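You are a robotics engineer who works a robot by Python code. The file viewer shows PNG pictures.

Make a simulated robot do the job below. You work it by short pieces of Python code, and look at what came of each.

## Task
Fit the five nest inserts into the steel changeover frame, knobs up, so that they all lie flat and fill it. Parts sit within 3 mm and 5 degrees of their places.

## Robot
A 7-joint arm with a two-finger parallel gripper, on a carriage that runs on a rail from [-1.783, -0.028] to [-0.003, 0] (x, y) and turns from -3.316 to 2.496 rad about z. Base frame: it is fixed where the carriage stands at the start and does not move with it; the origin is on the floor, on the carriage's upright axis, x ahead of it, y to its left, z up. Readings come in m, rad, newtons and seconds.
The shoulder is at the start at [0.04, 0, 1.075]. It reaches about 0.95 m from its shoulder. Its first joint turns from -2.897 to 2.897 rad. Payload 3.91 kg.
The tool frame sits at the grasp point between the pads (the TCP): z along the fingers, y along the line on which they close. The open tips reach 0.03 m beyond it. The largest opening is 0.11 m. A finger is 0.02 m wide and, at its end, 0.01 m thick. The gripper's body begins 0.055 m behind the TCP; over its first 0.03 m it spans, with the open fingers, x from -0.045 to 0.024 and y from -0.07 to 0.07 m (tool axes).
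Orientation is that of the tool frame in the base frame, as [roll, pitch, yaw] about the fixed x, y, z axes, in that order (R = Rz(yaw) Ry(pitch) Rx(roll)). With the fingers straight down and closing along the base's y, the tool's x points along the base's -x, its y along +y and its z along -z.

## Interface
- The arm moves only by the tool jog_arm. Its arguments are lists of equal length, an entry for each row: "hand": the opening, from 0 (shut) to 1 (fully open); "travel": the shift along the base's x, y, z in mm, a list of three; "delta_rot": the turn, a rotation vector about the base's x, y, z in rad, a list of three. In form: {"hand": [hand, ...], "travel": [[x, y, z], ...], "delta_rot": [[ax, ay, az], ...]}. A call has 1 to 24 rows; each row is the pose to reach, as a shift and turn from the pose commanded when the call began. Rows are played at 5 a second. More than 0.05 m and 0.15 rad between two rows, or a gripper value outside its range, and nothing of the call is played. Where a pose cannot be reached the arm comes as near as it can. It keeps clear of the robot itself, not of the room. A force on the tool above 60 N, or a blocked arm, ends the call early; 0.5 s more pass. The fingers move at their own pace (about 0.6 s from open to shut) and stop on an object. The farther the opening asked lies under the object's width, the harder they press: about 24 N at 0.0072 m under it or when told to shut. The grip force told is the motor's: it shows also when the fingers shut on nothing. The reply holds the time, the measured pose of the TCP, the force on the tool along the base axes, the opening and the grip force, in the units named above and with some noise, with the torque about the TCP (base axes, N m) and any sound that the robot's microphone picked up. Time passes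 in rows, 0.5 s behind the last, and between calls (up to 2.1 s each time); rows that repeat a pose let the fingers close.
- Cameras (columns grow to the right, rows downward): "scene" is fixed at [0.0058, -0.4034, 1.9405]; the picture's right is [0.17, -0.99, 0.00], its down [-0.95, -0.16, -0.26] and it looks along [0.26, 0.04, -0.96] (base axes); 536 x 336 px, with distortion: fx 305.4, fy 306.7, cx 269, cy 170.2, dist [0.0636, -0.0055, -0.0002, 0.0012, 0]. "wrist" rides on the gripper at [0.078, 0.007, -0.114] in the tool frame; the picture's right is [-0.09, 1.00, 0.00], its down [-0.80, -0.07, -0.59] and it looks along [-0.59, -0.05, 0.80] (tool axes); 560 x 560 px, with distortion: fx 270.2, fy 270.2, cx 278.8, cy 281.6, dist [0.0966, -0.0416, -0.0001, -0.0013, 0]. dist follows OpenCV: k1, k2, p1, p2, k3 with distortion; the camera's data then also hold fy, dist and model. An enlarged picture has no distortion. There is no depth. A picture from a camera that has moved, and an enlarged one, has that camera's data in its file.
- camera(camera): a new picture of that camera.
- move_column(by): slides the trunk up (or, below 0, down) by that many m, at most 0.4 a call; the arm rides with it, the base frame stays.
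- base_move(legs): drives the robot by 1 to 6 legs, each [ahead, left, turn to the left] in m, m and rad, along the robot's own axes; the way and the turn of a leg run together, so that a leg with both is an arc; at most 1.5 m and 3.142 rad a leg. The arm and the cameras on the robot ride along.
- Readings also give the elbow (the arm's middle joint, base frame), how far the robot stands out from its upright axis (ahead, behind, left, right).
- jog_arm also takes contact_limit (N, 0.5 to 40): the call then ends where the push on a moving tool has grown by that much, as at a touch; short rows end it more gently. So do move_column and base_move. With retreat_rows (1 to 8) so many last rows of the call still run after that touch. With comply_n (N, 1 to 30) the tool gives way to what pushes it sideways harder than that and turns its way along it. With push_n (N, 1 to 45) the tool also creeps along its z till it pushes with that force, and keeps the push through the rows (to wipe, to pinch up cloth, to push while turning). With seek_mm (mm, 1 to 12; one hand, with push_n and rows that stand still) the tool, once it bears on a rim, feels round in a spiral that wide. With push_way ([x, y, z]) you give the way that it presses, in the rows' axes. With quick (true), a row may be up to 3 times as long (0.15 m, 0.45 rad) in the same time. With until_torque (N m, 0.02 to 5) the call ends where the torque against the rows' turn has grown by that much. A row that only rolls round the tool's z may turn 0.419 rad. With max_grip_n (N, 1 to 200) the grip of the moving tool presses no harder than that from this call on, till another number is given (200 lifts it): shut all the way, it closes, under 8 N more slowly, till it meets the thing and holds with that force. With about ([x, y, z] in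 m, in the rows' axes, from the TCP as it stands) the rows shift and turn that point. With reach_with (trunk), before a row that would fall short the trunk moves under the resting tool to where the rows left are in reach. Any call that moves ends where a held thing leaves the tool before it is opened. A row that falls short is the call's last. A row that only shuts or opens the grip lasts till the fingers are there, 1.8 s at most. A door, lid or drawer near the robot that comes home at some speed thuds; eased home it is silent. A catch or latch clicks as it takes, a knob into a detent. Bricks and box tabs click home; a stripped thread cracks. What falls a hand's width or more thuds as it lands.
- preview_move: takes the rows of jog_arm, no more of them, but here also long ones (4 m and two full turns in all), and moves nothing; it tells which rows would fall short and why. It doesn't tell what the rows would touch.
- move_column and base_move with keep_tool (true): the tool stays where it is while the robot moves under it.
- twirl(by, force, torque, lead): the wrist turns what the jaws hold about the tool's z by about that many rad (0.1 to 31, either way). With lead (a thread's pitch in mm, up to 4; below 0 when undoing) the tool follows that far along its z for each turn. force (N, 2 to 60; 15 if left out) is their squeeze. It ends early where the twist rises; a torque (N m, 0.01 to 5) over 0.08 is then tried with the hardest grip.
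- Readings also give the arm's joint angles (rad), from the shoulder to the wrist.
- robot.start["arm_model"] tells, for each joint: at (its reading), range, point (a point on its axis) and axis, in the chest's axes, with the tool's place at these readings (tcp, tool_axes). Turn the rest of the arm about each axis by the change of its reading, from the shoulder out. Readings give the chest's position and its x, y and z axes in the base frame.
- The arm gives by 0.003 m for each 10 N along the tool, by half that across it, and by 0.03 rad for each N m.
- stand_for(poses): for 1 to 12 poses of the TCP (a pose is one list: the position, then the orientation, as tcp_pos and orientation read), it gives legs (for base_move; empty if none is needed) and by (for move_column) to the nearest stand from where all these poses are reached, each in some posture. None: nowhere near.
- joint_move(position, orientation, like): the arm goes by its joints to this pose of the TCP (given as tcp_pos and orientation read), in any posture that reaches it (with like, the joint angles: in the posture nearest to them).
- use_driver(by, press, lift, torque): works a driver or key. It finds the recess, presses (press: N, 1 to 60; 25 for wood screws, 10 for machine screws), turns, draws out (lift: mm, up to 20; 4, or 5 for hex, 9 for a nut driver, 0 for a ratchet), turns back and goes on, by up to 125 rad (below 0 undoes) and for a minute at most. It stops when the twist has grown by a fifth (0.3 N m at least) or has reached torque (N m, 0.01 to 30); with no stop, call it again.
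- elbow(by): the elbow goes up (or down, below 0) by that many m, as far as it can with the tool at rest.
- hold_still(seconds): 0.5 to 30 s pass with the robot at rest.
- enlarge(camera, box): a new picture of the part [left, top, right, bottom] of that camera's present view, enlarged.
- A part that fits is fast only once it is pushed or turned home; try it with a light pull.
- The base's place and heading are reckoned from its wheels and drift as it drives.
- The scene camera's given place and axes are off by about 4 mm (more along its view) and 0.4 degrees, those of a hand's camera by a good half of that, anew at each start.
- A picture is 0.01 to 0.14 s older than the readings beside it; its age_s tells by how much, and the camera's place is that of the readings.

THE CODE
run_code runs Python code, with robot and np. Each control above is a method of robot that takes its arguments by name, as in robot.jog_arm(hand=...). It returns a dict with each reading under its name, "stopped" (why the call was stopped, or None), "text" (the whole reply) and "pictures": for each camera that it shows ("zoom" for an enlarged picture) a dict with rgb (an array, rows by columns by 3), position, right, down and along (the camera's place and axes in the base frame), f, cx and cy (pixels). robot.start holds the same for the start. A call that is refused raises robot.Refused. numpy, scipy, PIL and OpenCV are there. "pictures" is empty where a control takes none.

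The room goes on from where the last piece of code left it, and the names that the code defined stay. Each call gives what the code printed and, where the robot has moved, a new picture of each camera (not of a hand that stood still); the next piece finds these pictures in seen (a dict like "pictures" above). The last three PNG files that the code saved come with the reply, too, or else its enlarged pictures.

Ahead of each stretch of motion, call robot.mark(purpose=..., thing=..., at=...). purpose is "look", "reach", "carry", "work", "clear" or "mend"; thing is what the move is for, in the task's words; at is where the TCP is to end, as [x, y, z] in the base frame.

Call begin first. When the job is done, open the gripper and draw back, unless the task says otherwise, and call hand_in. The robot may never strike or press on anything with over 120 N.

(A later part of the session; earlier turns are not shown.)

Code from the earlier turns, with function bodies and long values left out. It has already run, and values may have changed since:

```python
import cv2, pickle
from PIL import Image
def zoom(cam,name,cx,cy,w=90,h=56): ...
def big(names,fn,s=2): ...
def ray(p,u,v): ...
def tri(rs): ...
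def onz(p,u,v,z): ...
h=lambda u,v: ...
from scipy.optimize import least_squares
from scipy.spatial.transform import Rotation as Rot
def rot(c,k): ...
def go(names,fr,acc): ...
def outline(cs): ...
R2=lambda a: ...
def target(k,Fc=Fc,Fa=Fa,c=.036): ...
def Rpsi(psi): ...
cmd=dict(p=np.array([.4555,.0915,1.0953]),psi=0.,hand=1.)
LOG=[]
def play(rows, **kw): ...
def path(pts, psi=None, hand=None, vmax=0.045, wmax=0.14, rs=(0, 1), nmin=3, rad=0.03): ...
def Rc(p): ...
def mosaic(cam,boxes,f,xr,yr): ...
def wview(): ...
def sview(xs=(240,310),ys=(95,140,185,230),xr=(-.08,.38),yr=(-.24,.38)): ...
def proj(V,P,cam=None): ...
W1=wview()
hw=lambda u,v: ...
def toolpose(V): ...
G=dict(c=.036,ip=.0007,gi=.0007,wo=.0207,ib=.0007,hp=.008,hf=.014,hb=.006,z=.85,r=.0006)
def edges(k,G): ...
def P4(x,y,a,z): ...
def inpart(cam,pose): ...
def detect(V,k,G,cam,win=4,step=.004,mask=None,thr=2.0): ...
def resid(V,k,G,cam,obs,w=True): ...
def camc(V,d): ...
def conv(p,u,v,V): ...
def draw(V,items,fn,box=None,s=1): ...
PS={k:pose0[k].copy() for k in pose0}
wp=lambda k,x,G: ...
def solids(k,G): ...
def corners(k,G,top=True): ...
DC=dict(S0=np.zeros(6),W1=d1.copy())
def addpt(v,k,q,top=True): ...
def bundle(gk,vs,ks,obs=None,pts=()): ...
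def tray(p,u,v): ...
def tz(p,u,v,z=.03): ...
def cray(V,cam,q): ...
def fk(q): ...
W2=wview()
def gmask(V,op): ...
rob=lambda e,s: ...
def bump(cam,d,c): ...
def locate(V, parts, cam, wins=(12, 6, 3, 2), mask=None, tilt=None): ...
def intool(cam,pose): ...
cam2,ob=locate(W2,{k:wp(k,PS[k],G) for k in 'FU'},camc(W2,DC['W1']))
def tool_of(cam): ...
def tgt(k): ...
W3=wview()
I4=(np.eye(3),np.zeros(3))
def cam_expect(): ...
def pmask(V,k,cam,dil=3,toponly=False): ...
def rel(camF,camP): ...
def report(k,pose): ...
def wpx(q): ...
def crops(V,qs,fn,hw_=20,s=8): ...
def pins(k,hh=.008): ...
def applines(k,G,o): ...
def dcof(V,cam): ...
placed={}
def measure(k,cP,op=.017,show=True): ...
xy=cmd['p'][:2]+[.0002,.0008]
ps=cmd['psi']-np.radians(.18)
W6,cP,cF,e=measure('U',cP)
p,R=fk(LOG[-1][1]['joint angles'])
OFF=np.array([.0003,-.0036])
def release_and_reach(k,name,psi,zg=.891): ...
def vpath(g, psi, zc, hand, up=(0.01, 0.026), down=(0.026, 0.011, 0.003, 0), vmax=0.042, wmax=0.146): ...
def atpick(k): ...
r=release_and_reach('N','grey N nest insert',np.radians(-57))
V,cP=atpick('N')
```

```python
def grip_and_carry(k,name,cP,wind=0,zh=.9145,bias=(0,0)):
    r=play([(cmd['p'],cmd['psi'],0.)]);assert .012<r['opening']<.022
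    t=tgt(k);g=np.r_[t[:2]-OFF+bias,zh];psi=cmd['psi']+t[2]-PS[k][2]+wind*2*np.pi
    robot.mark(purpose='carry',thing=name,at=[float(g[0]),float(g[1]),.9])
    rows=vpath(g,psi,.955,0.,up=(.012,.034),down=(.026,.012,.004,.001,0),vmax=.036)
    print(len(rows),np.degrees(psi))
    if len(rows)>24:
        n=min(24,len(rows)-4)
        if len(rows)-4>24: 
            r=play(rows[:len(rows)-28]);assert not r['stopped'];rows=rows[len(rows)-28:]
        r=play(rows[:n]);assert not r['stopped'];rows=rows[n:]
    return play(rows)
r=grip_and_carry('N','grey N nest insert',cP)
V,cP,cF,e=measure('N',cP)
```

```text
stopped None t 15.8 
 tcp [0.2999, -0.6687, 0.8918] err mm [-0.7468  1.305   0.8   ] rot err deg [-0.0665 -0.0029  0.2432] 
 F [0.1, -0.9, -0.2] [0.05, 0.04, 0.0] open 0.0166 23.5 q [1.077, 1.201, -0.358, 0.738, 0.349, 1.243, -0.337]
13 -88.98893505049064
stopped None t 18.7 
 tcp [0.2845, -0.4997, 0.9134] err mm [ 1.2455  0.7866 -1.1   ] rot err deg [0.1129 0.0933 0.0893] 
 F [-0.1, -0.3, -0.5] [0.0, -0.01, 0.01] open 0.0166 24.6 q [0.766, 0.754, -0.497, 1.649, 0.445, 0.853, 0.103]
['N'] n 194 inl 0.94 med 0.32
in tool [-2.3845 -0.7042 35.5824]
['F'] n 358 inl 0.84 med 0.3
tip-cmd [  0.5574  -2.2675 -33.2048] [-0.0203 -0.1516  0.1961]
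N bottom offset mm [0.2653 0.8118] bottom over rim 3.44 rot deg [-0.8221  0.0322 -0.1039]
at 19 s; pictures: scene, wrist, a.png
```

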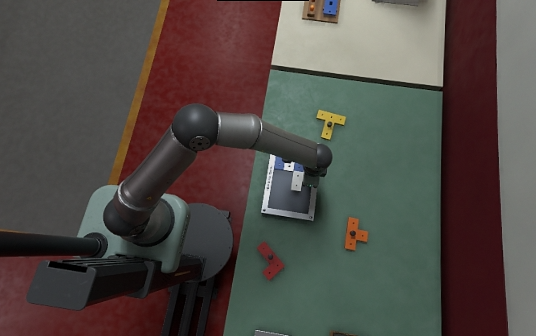

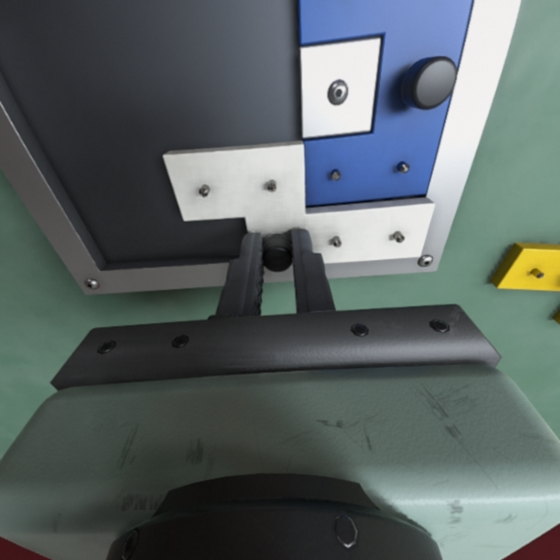

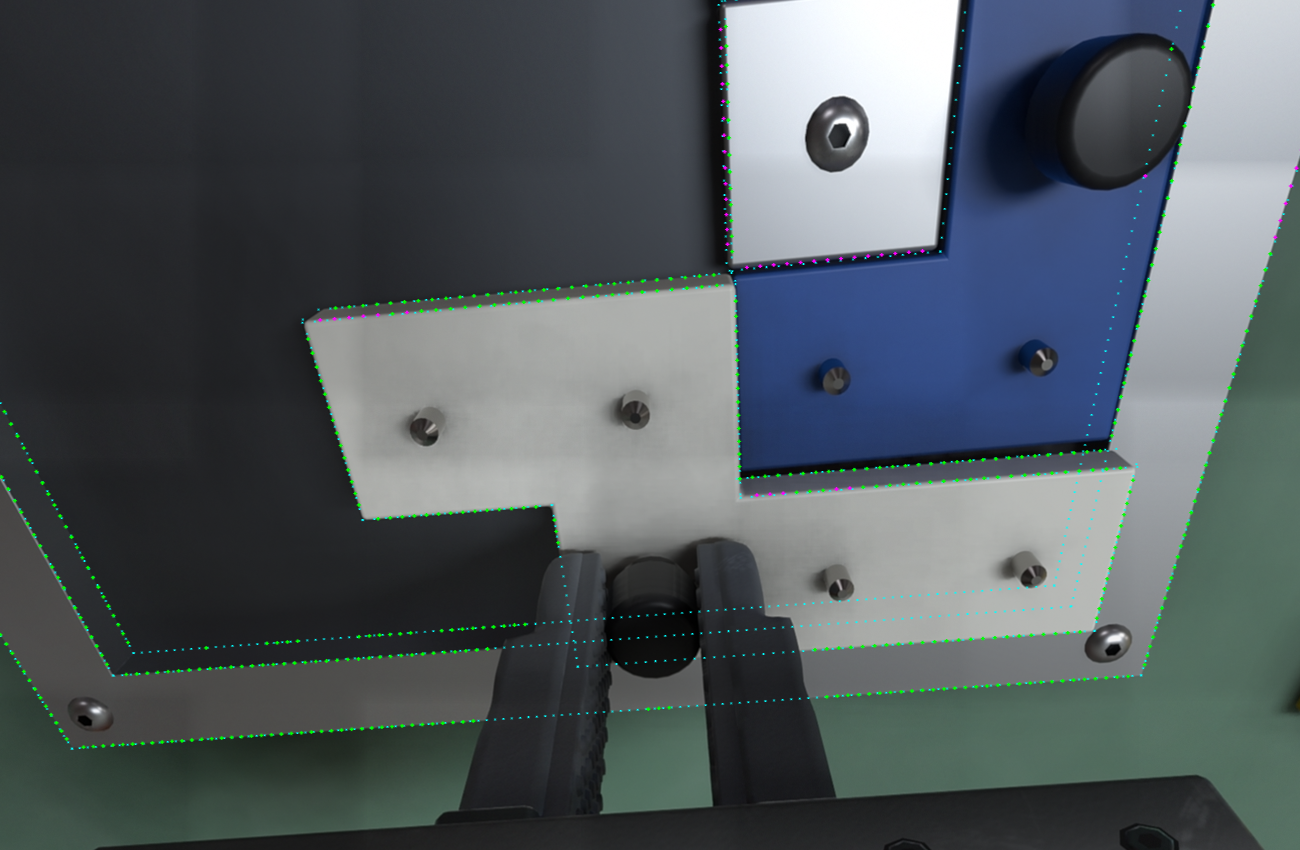

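```python
def findcirc(V,cam,X,rad,win=5):
    th=np.linspace(0,2*np.pi,36,endpoint=False);u=np.c_[np.cos(th),np.sin(th),0*th]
    q0=proj(V,X,cam);q=proj(V,X+u*rad,cam);n=q-q0;n/=np.linalg.norm(n,axis=1)[:,None]
    s=np.arange(-win,win+.01,.2);O=np.stack(np.meshgrid(s,s),-1).reshape(-1,1,2)
    f=lambda P:np.sqrt(cv2.remap(V['fl'],P[...,0].astype('f4'),P[...,1].astype('f4'),cv2.INTER_CUBIC).clip(1))
    sc=np.sqrt(np.linalg.norm(f(q+n*.8+O)-f(q-n*.8+O),axis=2)).mean(1);return q0+O[sc.argmax(),0]
SCR=np.array([[1.5*.036,.5*.036,.0028]]+[[a*(3*.036+.01),b*(2*.036+.01),.0028] for a in(1,-1) for b in (1,-1)])
def vis(V,q,m): return 25<q[0]<m.shape[1]-25 and 25<q[1]<m.shape[0]-25 and V['ok'][int(q[1]),int(q[0])] and not m[int(q[1]),int(q[0])]
def feats(V,X,cam,rad,m):
    X=np.array([x for x in X if vis(V,proj(V,x,cam),m)]).reshape(-1,3);return X,np.array([findcirc(V,cam,x,rad) for x in X]).reshape(-1,2)
mF=V['mask']|pmask(V,'N',cP);pF=wp('F',PS['F'],G)
XP,qP=feats(V,pins('N'),cP,.001,V['mask']);XF,qF=feats(V,SCR,inpart(cF,pF),.0016,mF);XU,qU=feats(V,pins('U'),inpart(cF,placed['U']),.001,mF)
print(qP-proj(V,XP,cP),qF-proj(V,XF,inpart(cF,pF)),qU-proj(V,XU,inpart(cF,placed['U'])),sep='\n')
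crops(V,[*qP,*qF,*qU],'b.png')
```

```text
[[ 4.8 -4.2]
 [-1.6  2. ]
 [-0.8  1.6]
 [ 5.   5. ]]
[[-3.8 -0.8]
 [ 1.4  2. ]
 [-1.   1.2]]
[[-1.8 -0.8]
 [-2.4  0. ]]
at 19 s; pictures: b.png
```

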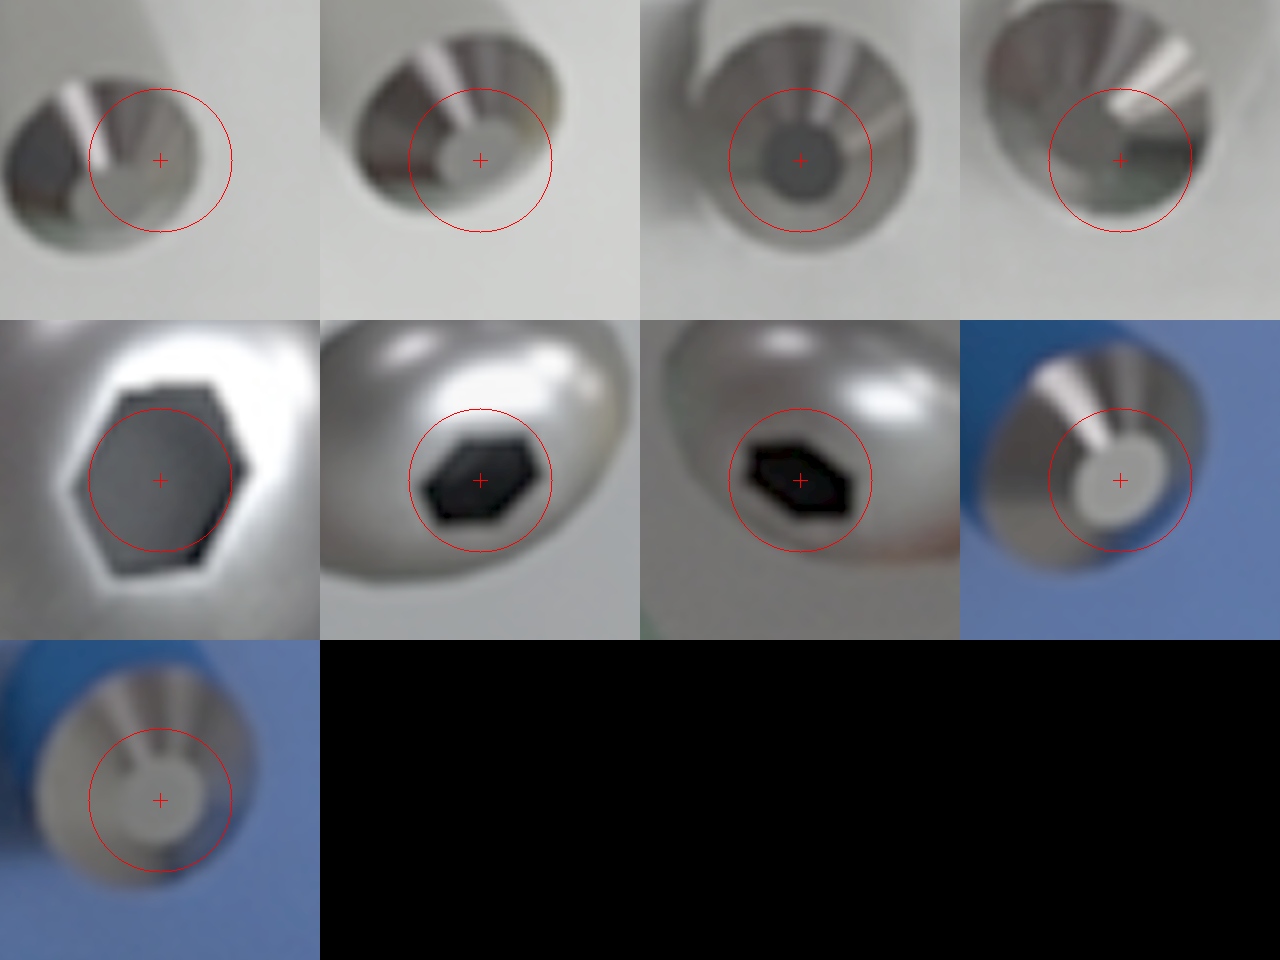

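```python
def findcirc(V,cam,X,rad,win=4):
    th=np.linspace(0,2*np.pi,36,endpoint=False);u=np.c_[np.cos(th),np.sin(th),0*th]
    s=np.arange(-win,win+.01,.2);O=np.stack(np.meshgrid(s,s),-1).reshape(-1,1,2);sc=0
    f=lambda P:np.sqrt(cv2.remap(V['fl'],P[...,0].astype('f4'),P[...,1].astype('f4'),cv2.INTER_CUBIC).clip(1))
    for dz,ra,w in ([(0,.001,1),(-.002,.0025,.6)] if rad<.0012 else [(0,rad,1)]):
        Y=X+[0,0,dz];q0=proj(V,Y,cam);q=proj(V,Y+u*ra,cam);n=q-q0;n/=np.linalg.norm(n,axis=1)[:,None]
        sc=sc+w*np.sqrt(np.linalg.norm(f(q+n*.8+O)-f(q-n*.8+O),axis=2)).mean(1)
    return proj(V,X,cam)+O[sc.argmax(),0]
G.update(ph=.008,sh=.0028,so=.010)
def fpts(k,G):
    if k!='F':return pins(k,G['ph'])
    c=G['c'];return np.array([[1.5*c,.5*c,G['sh']+G['hk']-G['hf']]]+[[a*(3*c+G['so']),b*(2*c+G['so']),G['sh']] for a in(1,-1) for b in (1,-1)])
def feats(V,k,cam,m):
    X=fpts(k,G);I=[i for i,x in enumerate(X) if ((x-cam[1])@cam[0])[2]>.03 and vis(V,proj(V,x,cam),m)]
    return np.array(I,int),np.array([findcirc(V,cam,X[i],.0016 if k=='F' else .001,5 if k=='F' else 4) for i in I]).reshape(-1,2)
def det2(V,k,cam,m,win=2.5):
    ob=detect(V,k,G,cam,win=win,mask=m,step=.003)
    if k=='F':ob=ob[(ob[:,0]<16)&~np.isin(ob[:,0],[1,3,5,7])]
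    return ob,feats(V,k,cam,m)
def res2(V,k,G,cam,d):
    ob,(I,q)=d;return np.r_[rob(resid(V,k,G,cam,ob),.7),5*rob((proj(V,fpts(k,G)[I],cam)-q).ravel(),.6)]
WN=V;sets=[[WN,'N',cP,WN['mask']],[WN,'F',inpart(cF,pF),mF]]
c3,_=locate(W3,{'U':I4},inpart(cam2,wp('U',PS['U'],G)),wins=(8,4,2))
sets+=[[W3,'U',c3,W3['mask']],[W3,'F',inpart(camc(W3,DC['W3']),pF),W3['maskF']],[W2,'U',inpart(camc(W2,DC['W2']),wp('U',PS['U'],G)),W2['mask']],[W1,'F',inpart(camc(W1,DC['W1']),pF),W1['mask']],[W1,'U',inpart(camc(W1,DC['W1']),wp('U',PS['U'],G)),W1['mask']]]
ks=['ip','gi','wo','hp','ph','sh','so'];G['hk']=G['hf']
for it in range(2):
    D=[det2(*s) for s in sets]
    def f(x):
        g=dict(G);g.update(zip(ks,x/1000));return np.concatenate([res2(s[0],s[1],g,bump(s[2],x[7+6*i:13+6*i],np.zeros(3)),d) for i,(s,d) in enumerate(zip(sets,D))])
    x=least_squares(f,np.r_[[G[a]*1000 for a in ks],np.zeros(6*len(sets))]).x
    G.update(zip(ks,x/1000))
    for i,s in enumerate(sets):s[2]=bump(s[2],x[7+6*i:13+6*i],np.zeros(3))
    print({a:round(float(G[a])*1000,2) for a in ks})
for s,d in zip(sets,D):print(s[1],(proj(s[0],fpts(s[1],G)[d[1][0]],s[2])-d[1][1]).ravel().round(1))
def outpart(cam,pose): return pose[0]@cam[0],pose[0]@cam[1]+pose[1]
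report('N',rel(outpart(sets[1][2],pF),sets[0][2]));report('U',rel(outpart(sets[3][2],pF),sets[2][2]))
print(tool_of(outpart(sets[1][2],pF))[0]-cmd['p'],tool_of(outpart(sets[1][2],pF))[1],intool(sets[0][2],I4))
crops(WN,[*D[0][1][1],*D[1][1][1]],'b.png')
```

```text
['U'] n 194 inl 0.91 med 0.24
{'ip': 0.32, 'gi': 0.4, 'wo': 20.54, 'hp': 9.0, 'ph': 8.2, 'sh': 3.03, 'so': 10.48}
{'ip': 0.31, 'gi': 0.6, 'wo': 20.74, 'hp': 8.92, 'ph': 8.23, 'sh': 3.04, 'so': 10.66}
N [ 0.  -0.1  0.  -0.1  0.  -0.1 -0.1  0.1]
F [ 0.2 -0.   0.  -0.   0.1  0. ]
U [-0.   0.2 -0.1 -0.  -0.   0.2  0.1 -0.1]
F [-0.2 -0.  -0.2 -0.   0.   0.2]
U [-0.   0.1 -0.   0.  -0.1  0.1  0.2 -0.1]
F [-0.1  0.1  0.  -0.1 -0.  -0.2]
U [-0.   0.2  0.1 -0.1  0.4 -0.4 -4.1  4.1]
N bottom offset mm [0.6412 0.689 ] bottom over rim 3.71 rot deg [ 0.0453 -0.1566 -0.2185]
U bottom offset mm [0.5252 0.6327] bottom over rim 9.4 rot deg [ 0.0556  0.0424 -0.0783]
[ 0.001  -0.0024 -0.0328] [0.0253 0.0585 0.0972] (array([-2.5525, -0.8071, 36.204 ]), array([[-0.0091,  1.    , -0.0003],
       [ 1.    ,  0.0091, -0.0038],
       [-0.0038, -0.0003, -1.    ]]))
at 19 s; pictures: b.png
```

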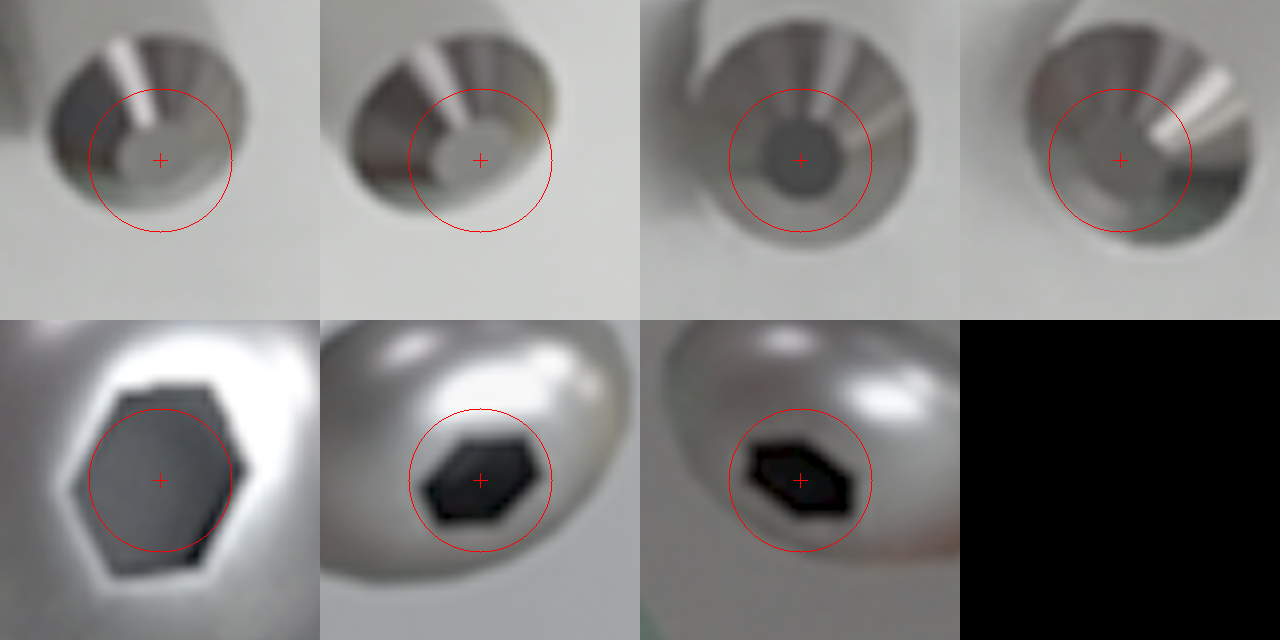

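```python
for it in range(2):
    D=[det2(*s) for s in sets]
    x=least_squares(f,np.r_[[G[a]*1000 for a in ks],np.zeros(6*len(sets))]).x
    G.update(zip(ks,x/1000))
    for i,s in enumerate(sets):s[2]=bump(s[2],x[7+6*i:13+6*i],np.zeros(3))
    print({a:round(float(G[a])*1000,2) for a in ks})
G['ib']=.0005
def fine(V,k,cam,m):
    for win in (3,2.5):
        d=det2(V,k,cam,m,win);z=np.zeros(3)
        cam=bump(cam,least_squares(lambda x:res2(V,k,G,bump(cam,x,z),d),np.zeros(6)).x,z)
    print(k,'edge med',np.median(abs(resid(V,k,G,cam,d[0],False))).round(2),'pts',(proj(V,fpts(k,G)[d[1][0]],cam)-d[1][1]).ravel().round(1))
    return cam
def neighbours(V,cF,m):
    for k in placed:
        t=tgt(k);zz=G['z']+G['hf'];I,q=feats(V,k,inpart(cF,P4(*t,zz)),m)
        if len(I)<2: continue
        r=least_squares(lambda x:(proj(V,fpts(k,G)[I],inpart(cF,P4(*(t+x/1000),zz)))-q).ravel(),np.zeros(3))
        print(' placed',k,r.x[:2].round(2),np.degrees(r.x[2]/1000).round(2),'res',r.fun.round(1))
def measure(k,cP,op=.017,V=None):
    V=V or wview();V['mask']=gmask(V,op)
    cP,obP=locate(V,{k:I4},cP,wins=(6,3));cP=fine(V,k,cP,V['mask']);print('in tool',intool(cP,I4)[0])
    m=V['mask']|pmask(V,k,cP)
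    cF,obF=locate(V,{'F':pF},cam_expect(),mask=m,wins=(8,5,3));cF=outpart(fine(V,'F',inpart(cF,pF),m),pF)
    tp,rv=tool_of(cF);print('tip-cmd',(tp-cmd['p'])*1000,rv);e=report(k,rel(cF,cP));neighbours(V,cF,m)
    draw(V,[(k,cP,None),('F',inpart(cF,pF),None)],'a.png',[150,100,1450,950])
    return V,cP,cF,e
V,cP,cF,e=measure('N',sets[0][2],V=WN)
for c_,r in LOG[-3:]:
    p,R=fk(r['joint angles']);print(r['t'],(p+r['chest position']-c_['p'])*1000,np.degrees((Rot.from_matrix(R)*Rpsi(c_['psi']).inv()).as_rotvec()))
```

```text
{'ip': 0.3, 'gi': 0.56, 'wo': 20.69, 'hp': 8.88, 'ph': 8.26, 'sh': 3.04, 'so': 10.61}
{'ip': 0.3, 'gi': 0.63, 'wo': 20.77, 'hp': 8.87, 'ph': 8.29, 'sh': 3.04, 'so': 10.69}
['N'] n 193 inl 1.0 med 0.16
N edge med 0.37 pts [-0.  -0.2  0.  -0.1  0.  -0.2 -0.   0.2]
in tool [-2.5351 -0.8202 36.1987]
['F'] n 380 inl 0.93 med 0.23
F edge med 0.21 pts [ 0.2 -0.1 -0.1 -0.   0.1  0.2]
tip-cmd [  1.026   -2.365  -32.7468] [0.0166 0.0659 0.0968]
N bottom offset mm [0.634  0.6995] bottom over rim 3.81 rot deg [ 0.0041 -0.1469 -0.2279]
 placed U [ 0.28 -0.09] 0.35 res [-0.4 -0.1  0.4  0. ]
15.3 [-2.2723  0.3344  3.1084] [-0.1405  0.1293  0.2457]
15.8 [-2.2723  0.3344  3.1084] [-0.1405  0.1293  0.2457]
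18.7 [ 1.6027  0.1601 -0.7026] [-0.0765  0.1036  0.2191]
at 19 s; pictures: a.png
```

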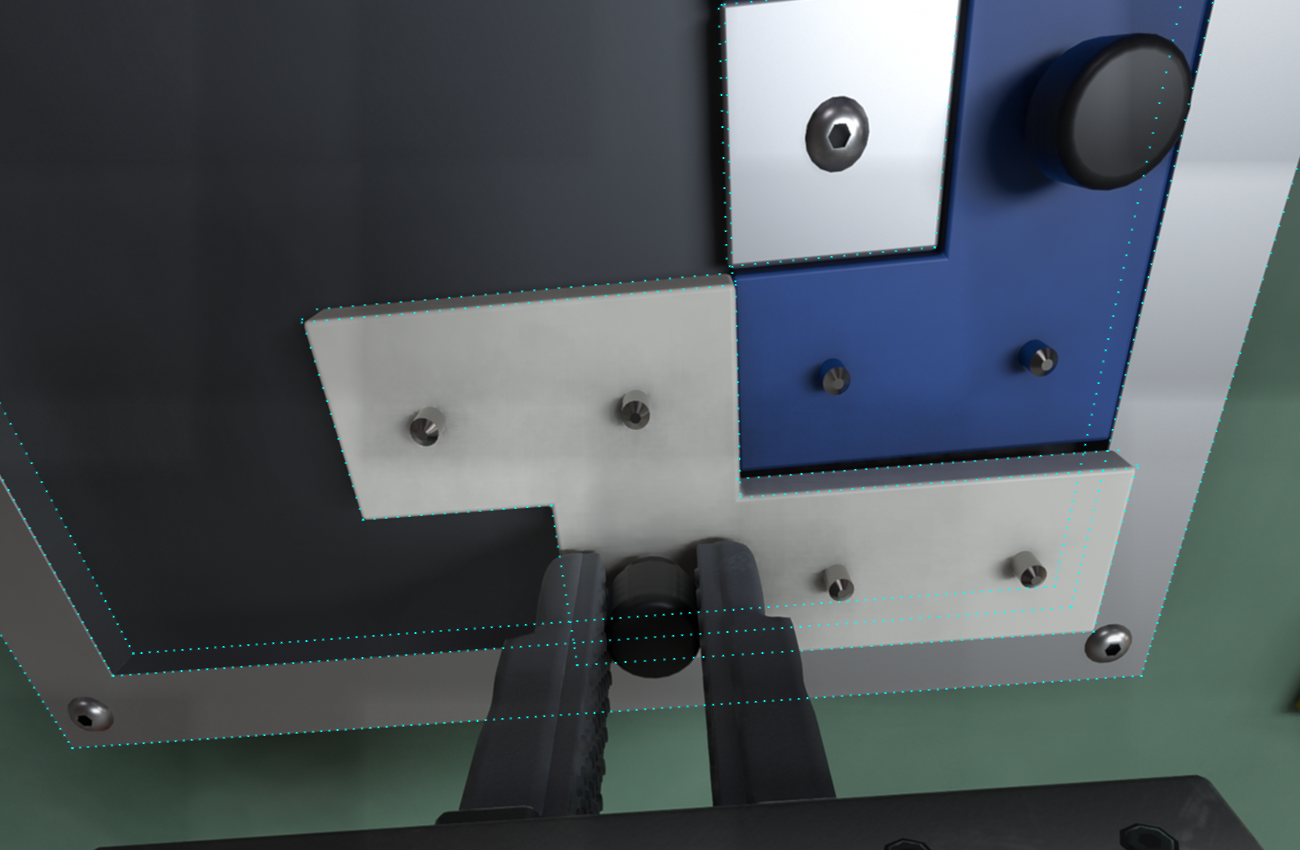

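```python
p=cmd['p'].copy();ps=cmd['psi']+np.radians(.22)
r=play([(p+[-.0003,-.0006,-.0013],ps,0.),(p+[-.0003,-.0006,-.002],ps,0.)])
V,cP,cF,e=measure('N',cP)
```

```text
stopped None t 19.3 
 tcp [0.2828, -0.5003, 0.9127] err mm [-0.1545  0.7866  0.2   ] rot err deg [-0.0007  0.0339 -0.1308] 
 F [-1.0, 0.7, -0.9] [-0.05, 0.02, 0.0] open 0.0166 23.8 q [0.768, 0.757, -0.496, 1.651, 0.447, 0.852, 0.103]
['N'] n 193 inl 1.0 med 0.15
N edge med 0.26 pts [-0.  -0.2  0.1 -0.   0.  -0.1 -0.1  0.1]
in tool [-2.5606 -0.8131 36.2388]
['F'] n 379 inl 0.92 med 0.22
F edge med 0.2 pts [ 0.1 -0.1 -0.1 -0.   0.1  0.2]
tip-cmd [  1.4418  -2.6555 -31.7501] [ 0.0193  0.0397 -0.0919]
N bottom offset mm [ 0.7625 -0.2195] bottom over rim 2.77 rot deg [-0.0172 -0.165  -0.1822]
 placed U [ 0.25 -0.09] 0.4 res [-0.4 -0.1  0.4  0. ]
at 19 s; pictures: scene, wrist, a.png
```

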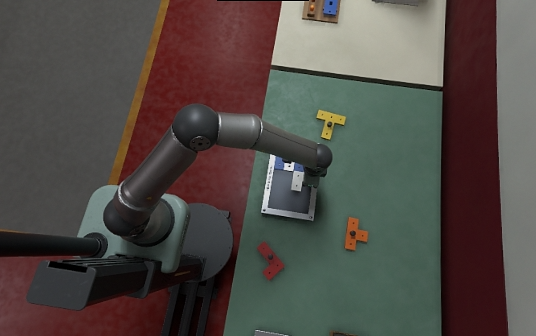

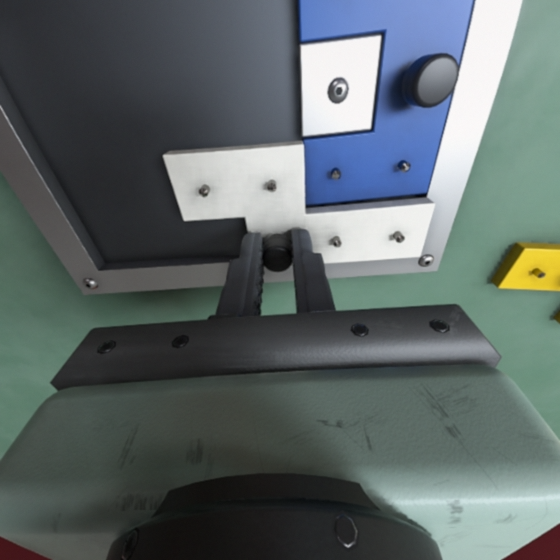

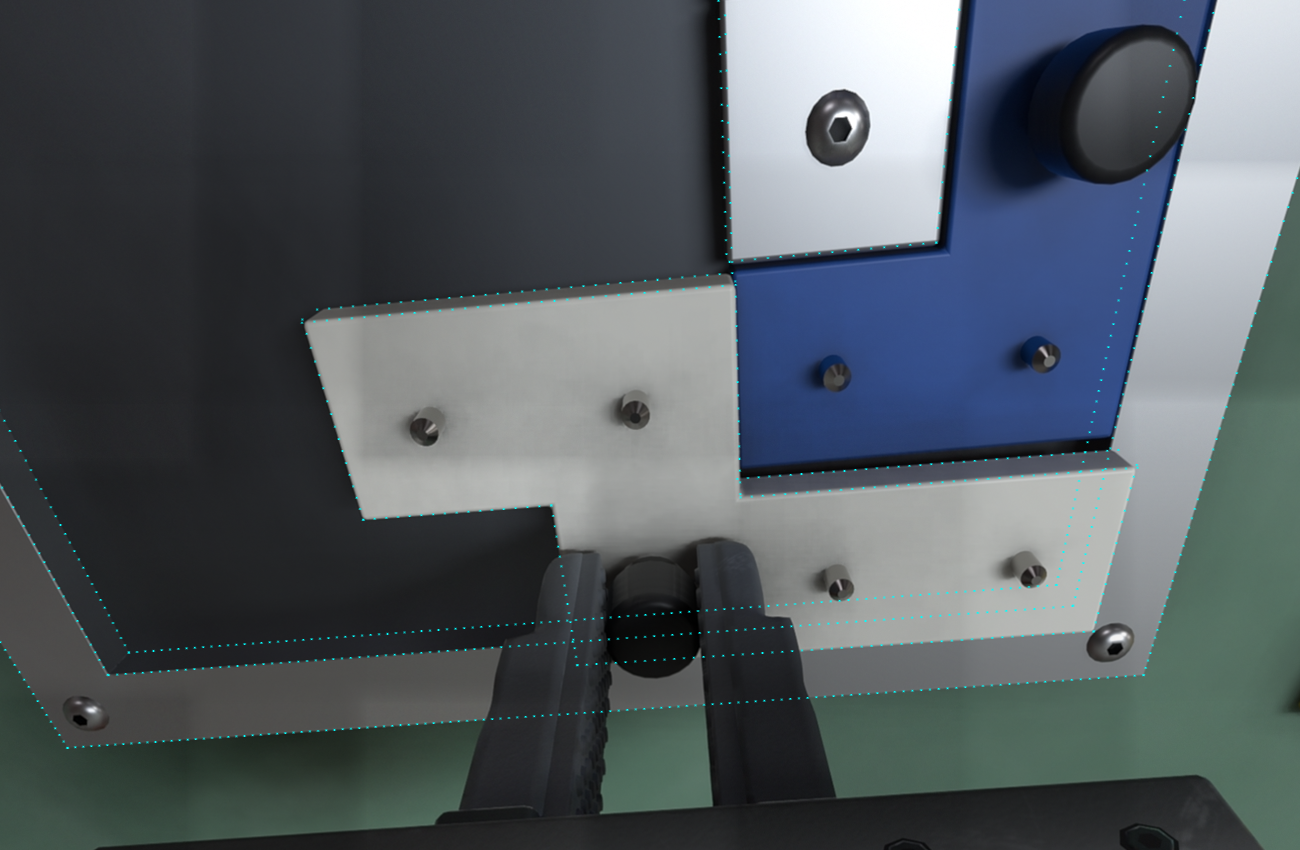

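```python
def insert(dxy,dpsi,hgt):
    xy=cmd['p'][:2]+np.array(dxy)/1000;ps=cmd['psi']+np.radians(dpsi);z0=cmd['p'][2];zr=z0-hgt
    return play([(np.r_[xy,z],ps,0.) for z in (z0-.2*hgt,z0-.55*hgt,zr,zr-.002,zr-.005,zr-.008,zr-.0105)],contact_limit=5)
r=insert([-.7,.1],.15,e[2])
if r['stopped']:cmd['p'][2]=r['tcp_pos'][2]-.001
V,cP,cF,e=measure('N',cP)
```

```text
stopped stopped in row 7: the force on the tool changed by as much as was asked; the commanded pose now lies on the row's line, as far along as the tool got t 21.5 
 tcp [0.2837, -0.4998, 0.9019] err mm [1.4455 1.1866 2.67  ] rot err deg [-0.0007  0.0339 -0.2808] 
 F [-0.9, 0.1, 0.1] [-0.03, 0.0, -0.02] open 0.0166 23.9 q [0.775, 0.771, -0.487, 1.655, 0.456, 0.833, 0.094]
['N'] n 165 inl 0.9 med 0.18
N edge med 0.57 pts [-0.2 -0.1  0.2  0.1  0.1 -0.1 -0.  -0.1]
in tool [-2.5759 -0.8189 36.0804]
['F'] n 358 inl 0.88 med 0.24
F edge med 0.19 pts [ 0.1 -0.  -0.  -0.   0.   0.2]
tip-cmd [  1.0849  -2.8732 -31.3712] [ 0.0426  0.0514 -0.2515]
N bottom offset mm [-0.3043 -0.3902] bottom over rim -8.29 rot deg [-0.2706 -0.142  -0.0007]
 placed U [ 0.29 -0.09] 0.33 res [-0.4 -0.1  0.4  0. ]
at 22 s; pictures: scene, wrist, a.png
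```

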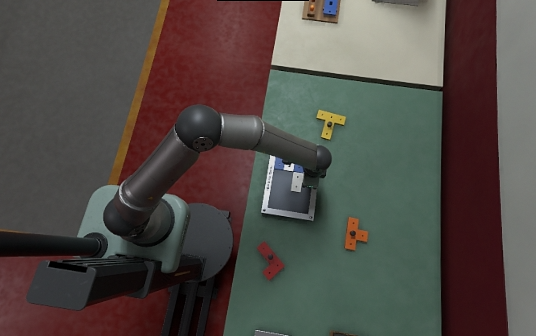

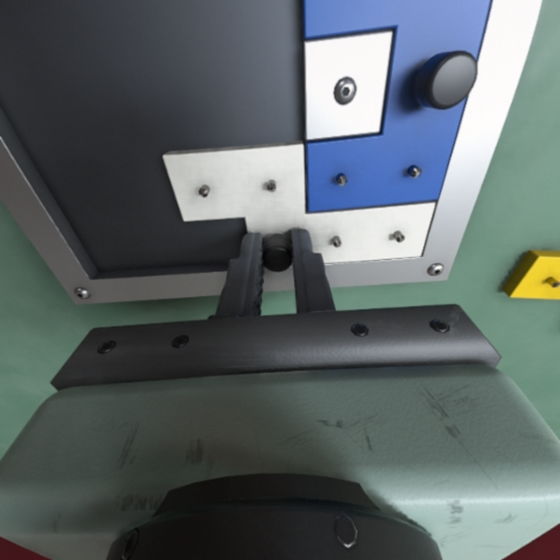

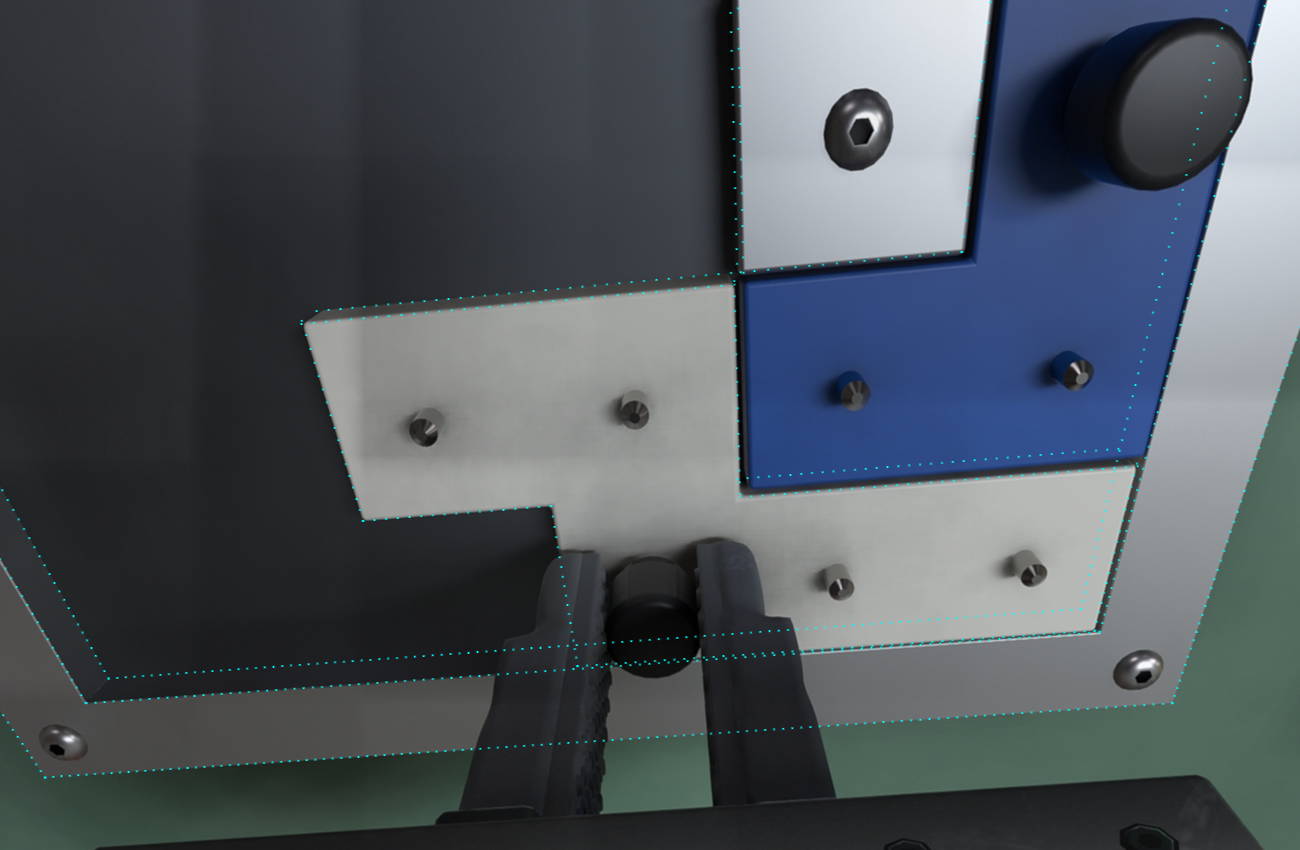

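```python
placed['N']=rel(cF,cP)
r=release_and_reach('T','yellow T nest insert',np.radians(-20),zg=.890)
def atpick(k):
    V=wview();V['mask']=gmask(V,.03);ps=wp(k,PS[k],G)
    cam,ob=locate(V,{k:ps},cam_expect(),wins=(16,10,6,3));cam=outpart(fine(V,k,inpart(cam,ps),V['mask']),ps)
    tp,rv=tool_of(cam);print('in tool',intool(cam,ps)[0],'tip-cmd',(tp-cmd['p'])*1000,rv)
    draw(V,[(k,inpart(cam,ps),ob[k])],'a.png',[350,250,1250,950]);return V,inpart(cam,ps)
V,cP=atpick('T')
```

```text
stopped None t 22.1 
 tcp [0.2837, -0.4998, 0.9019] err mm [1.4455 1.1866 1.    ] rot err deg [-0.0007  0.0339 -0.2808] 
 F [0.3, -0.8, 0.8] [-0.02, 0.01, 0.02] open 0.0301 0.0 q [0.775, 0.771, -0.487, 1.655, 0.456, 0.833, 0.094]
15
stopped None t 25.3 
 tcp [0.5048, -0.5522, 0.8921] err mm [0.0154 1.1548 2.1   ] rot err deg [ 0.1252  0.0761 -0.3168] 
 F [0.7, -0.6, -1.0] [0.01, -0.01, -0.01] open 0.0301 0.1 q [0.801, 1.218, -0.216, 0.682, 0.213, 1.257, -0.59]
['T'] n 114 inl 0.83 med 0.19
T edge med 0.35 pts [-0.  -0.   0.1  0.1  0.1  0.1]
in tool [-1.6859 -0.8734 36.6502] tip-cmd [  0.6521  -3.5689 -30.7875] [ 0.2776 -0.0311 -0.3044]
at 25 s; pictures: scene, wrist, a.png
```

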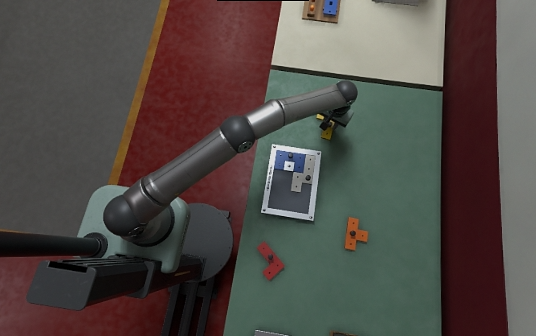

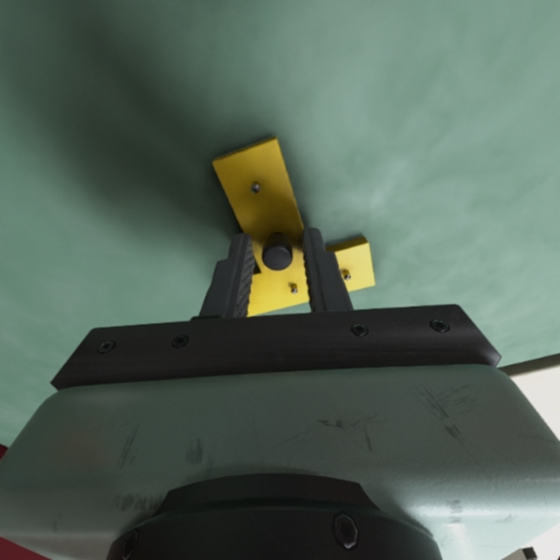

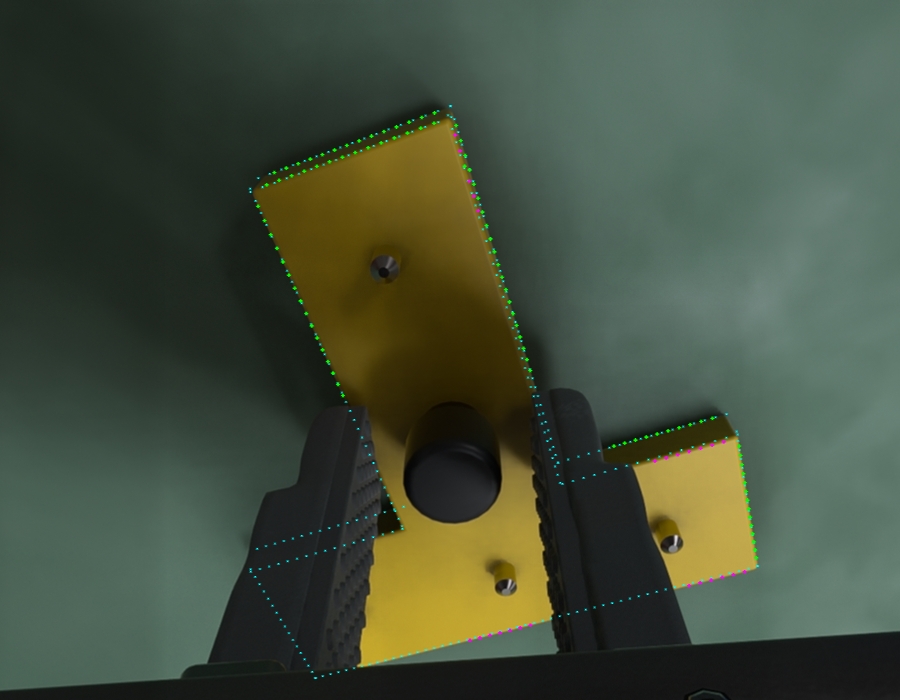

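```python
r=grip_and_carry('T','yellow T nest insert',cP,wind=-1,zh=.9135,bias=(-.0008,-.0008))
V,cP,cF,e=measure('T',cP)
```

```text
stopped None t 25.9 
 tcp [0.5048, -0.5522, 0.8924] err mm [0.0154 1.1548 2.4   ] rot err deg [0.1248 0.0767 0.1989] 
 F [-0.8, 0.6, -0.3] [0.0, 0.0, 0.0] open 0.0166 23.9 q [0.801, 1.216, -0.215, 0.684, 0.213, 1.257, -0.599]
28 -192.20266526948984
stopped None t 31.2 
 tcp [0.2091, -0.429, 0.942] err mm [-0.3525  1.3027  2.5   ] rot err deg [-0.0453 -0.0488 -0.0014] 
 F [-0.5, -0.2, -1.3] [-0.02, -0.04, 0.01] open 0.0166 23.9 q [0.473, 0.661, -0.925, 1.991, 0.712, 0.852, 1.557]
stopped None t 32.3 
 tcp [0.209, -0.4274, 0.9167] err mm [-0.4525  2.9027  3.2   ] rot err deg [-0.0694 -0.1609  0.1132] 
 F [1.1, -0.5, -0.9] [0.01, -0.03, 0.0] open 0.0166 24.4 q [0.508, 0.7, -0.878, 2.002, 0.759, 0.805, 1.518]
['T'] n 136 inl 0.91 med 0.22
T edge med 0.26 pts [-0.1 -0.   0.1  0.1]
in tool [-1.3886 -0.8257 35.5075]
['F'] n 413 inl 0.79 med 0.37
F edge med 0.36 pts [-0.2  0.1]
tip-cmd [  1.4973  -3.2534 -29.8349] [ 0.021  -0.0987  0.0464]
T bottom offset mm [ 1.0339 -0.4098] bottom over rim 6.42 rot deg [ 0.3108 -0.0415 -0.1677]
 placed N [-0.13 -0.54] -0.14 res [ 0.2  0.4 -0.2 -0.6]
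at 32 s; pictures: scene, wrist, a.png
```

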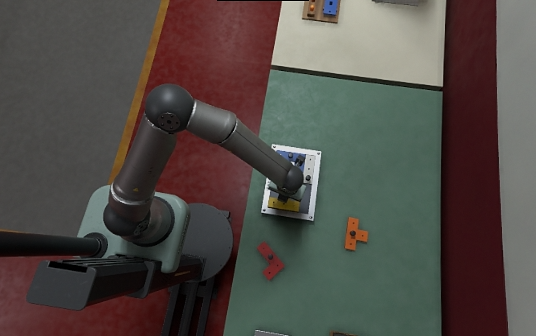

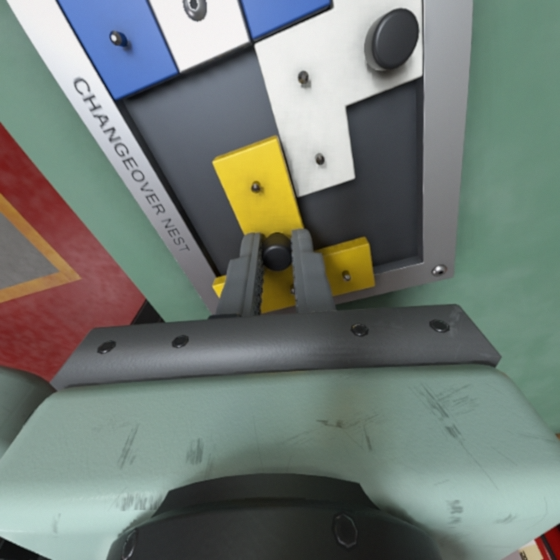

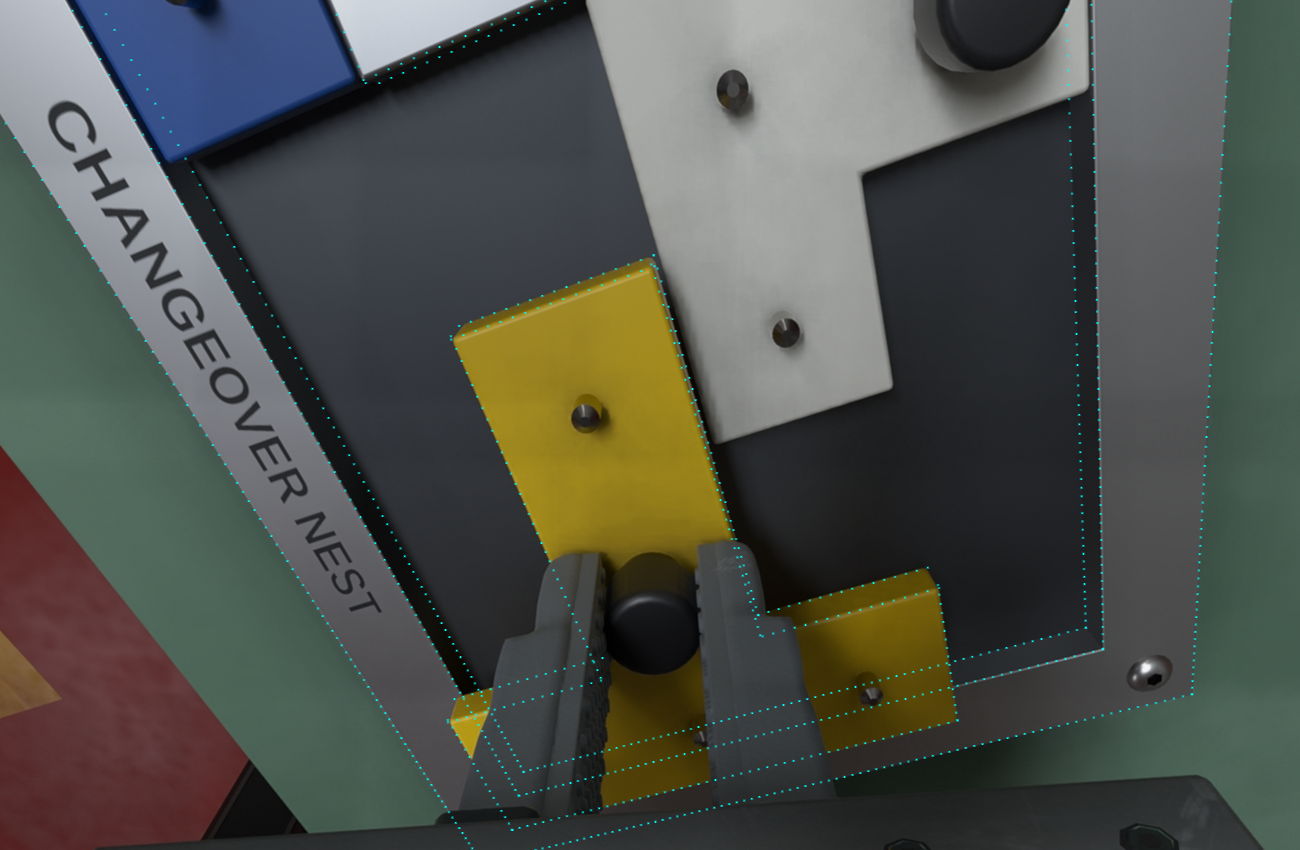

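```python
def trim(d,dpsi):
    p=cmd['p'].copy();ps=cmd['psi']+np.radians(dpsi);d=np.array(d)/1000
    return play([(p+d*[1,1,.65],ps,0.),(p+d,ps,0.)])
r=trim([-1.1,.3,-4.2],.15)
V,cP,cF,e=measure('T',cP)
```

```text
stopped None t 32.9 
 tcp [0.2079, -0.4289, 0.9127] err mm [-0.4525  1.1027  3.4   ] rot err deg [-0.0692 -0.161  -0.0368] 
 F [-0.4, -0.4, -1.0] [-0.01, 0.01, 0.02] open 0.0166 24.5 q [0.517, 0.705, -0.869, 2.004, 0.768, 0.796, 1.51]
['T'] n 128 inl 0.94 med 0.23
T edge med 0.29 pts [-0.1 -0.   0.1  0.1]
in tool [-1.3817 -0.8304 35.5308]
['F'] n 396 inl 0.79 med 0.38
F edge med 0.35 pts [-0.2  0.1]
tip-cmd [  0.8353  -3.778  -28.7717] [ 0.093  -0.0529 -0.1275]
T bottom offset mm [-0.7381 -0.6138] bottom over rim 3.26 rot deg [ 0.3972  0.0561 -0.1913]
 placed N [ 0.02 -0.58] -0.12 res [ 0.1  0.4 -0.2 -0.5]
at 33 s; pictures: scene, wrist, a.png
```

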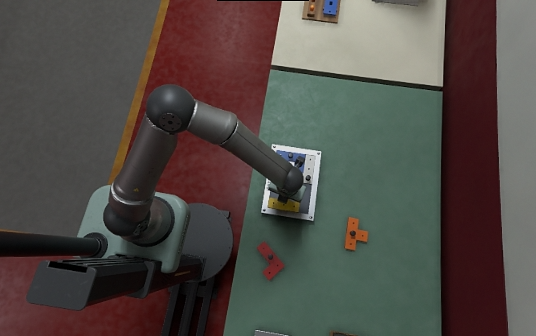

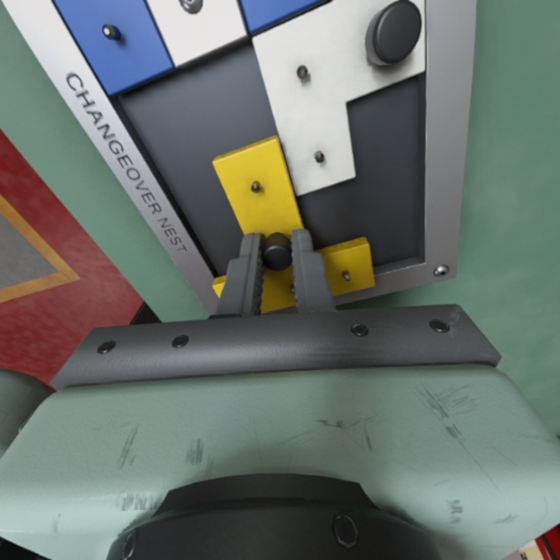

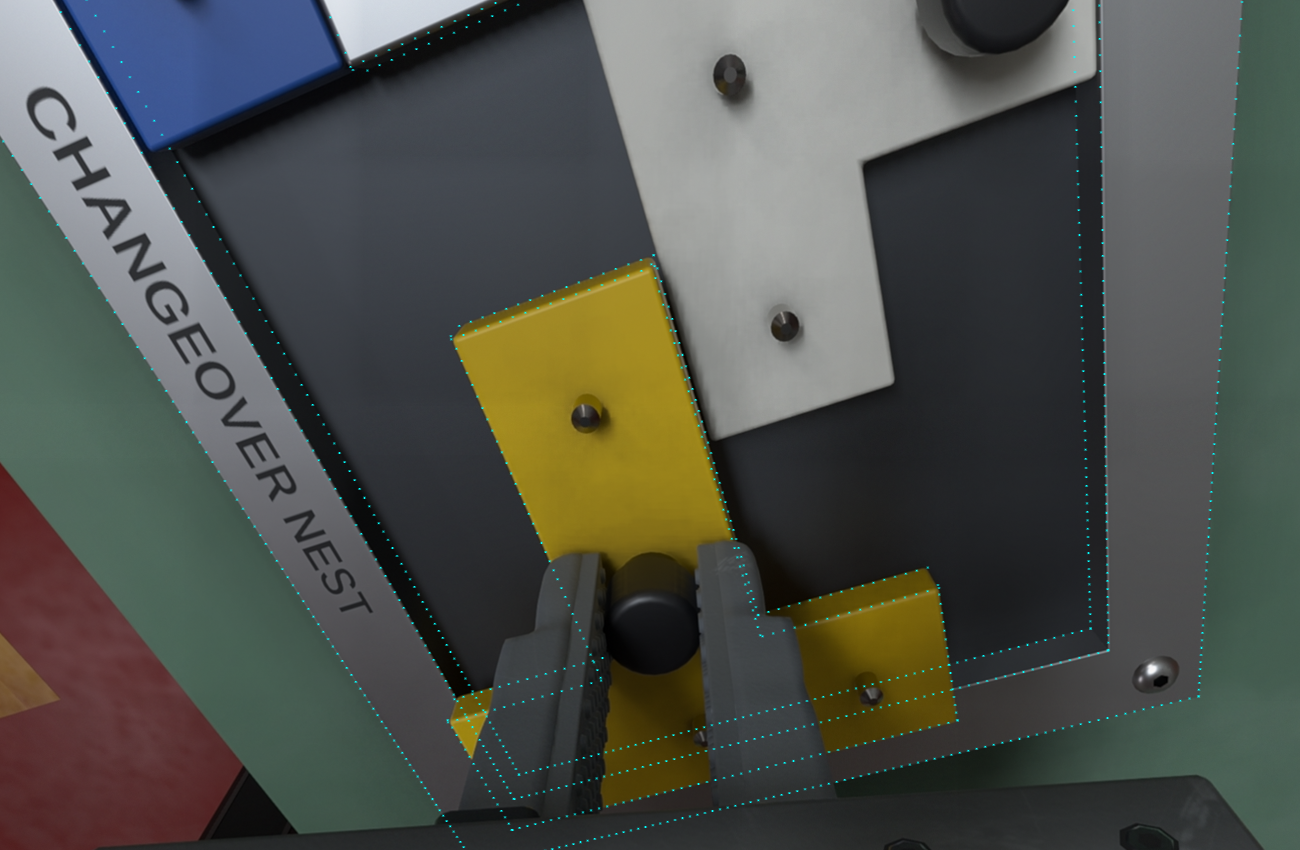

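```python
r=insert([.8,.6],.12,e[2])
if r['stopped']:cmd['p'][2]=r['tcp_pos'][2]-.0025
OZ=-.030
V,cP,cF,e=measure('T',cP)
```

```text
stopped stopped in row 7: the force on the tool changed by as much as was asked; the commanded pose now lies on the row's line, as far along as the tool got t 34.8 
 tcp [0.2093, -0.4276, 0.9018] err mm [0.1475 1.8027 6.2572] rot err deg [ 0.1011  0.0372 -0.0422] 
 F [1.0, -1.1, -0.2] [0.01, 0.02, 0.03] open 0.0166 23.9 q [0.525, 0.723, -0.848, 2.009, 0.787, 0.777, 1.497]
['T'] n 133 inl 0.97 med 0.34
T edge med 0.17 pts [-0.1 -0.1  0.1  0.1]
in tool [-1.4304 -0.8032 35.5329]
['F'] n 369 inl 0.8 med 0.35
F edge med 0.36 pts [-0.4 -0. ]
tip-cmd [  1.8986  -3.3297 -30.1645] [ 0.2032  0.012  -0.2021]
T bottom offset mm [1.0743 0.425 ] bottom over rim -8.14 rot deg [ 0.3941  0.0142 -0.1218]
 placed N [-0.03 -0.58] 0.02 res [ 0.2  0.6 -0.3 -0.9]
at 35 s; pictures: scene, wrist, a.png
```

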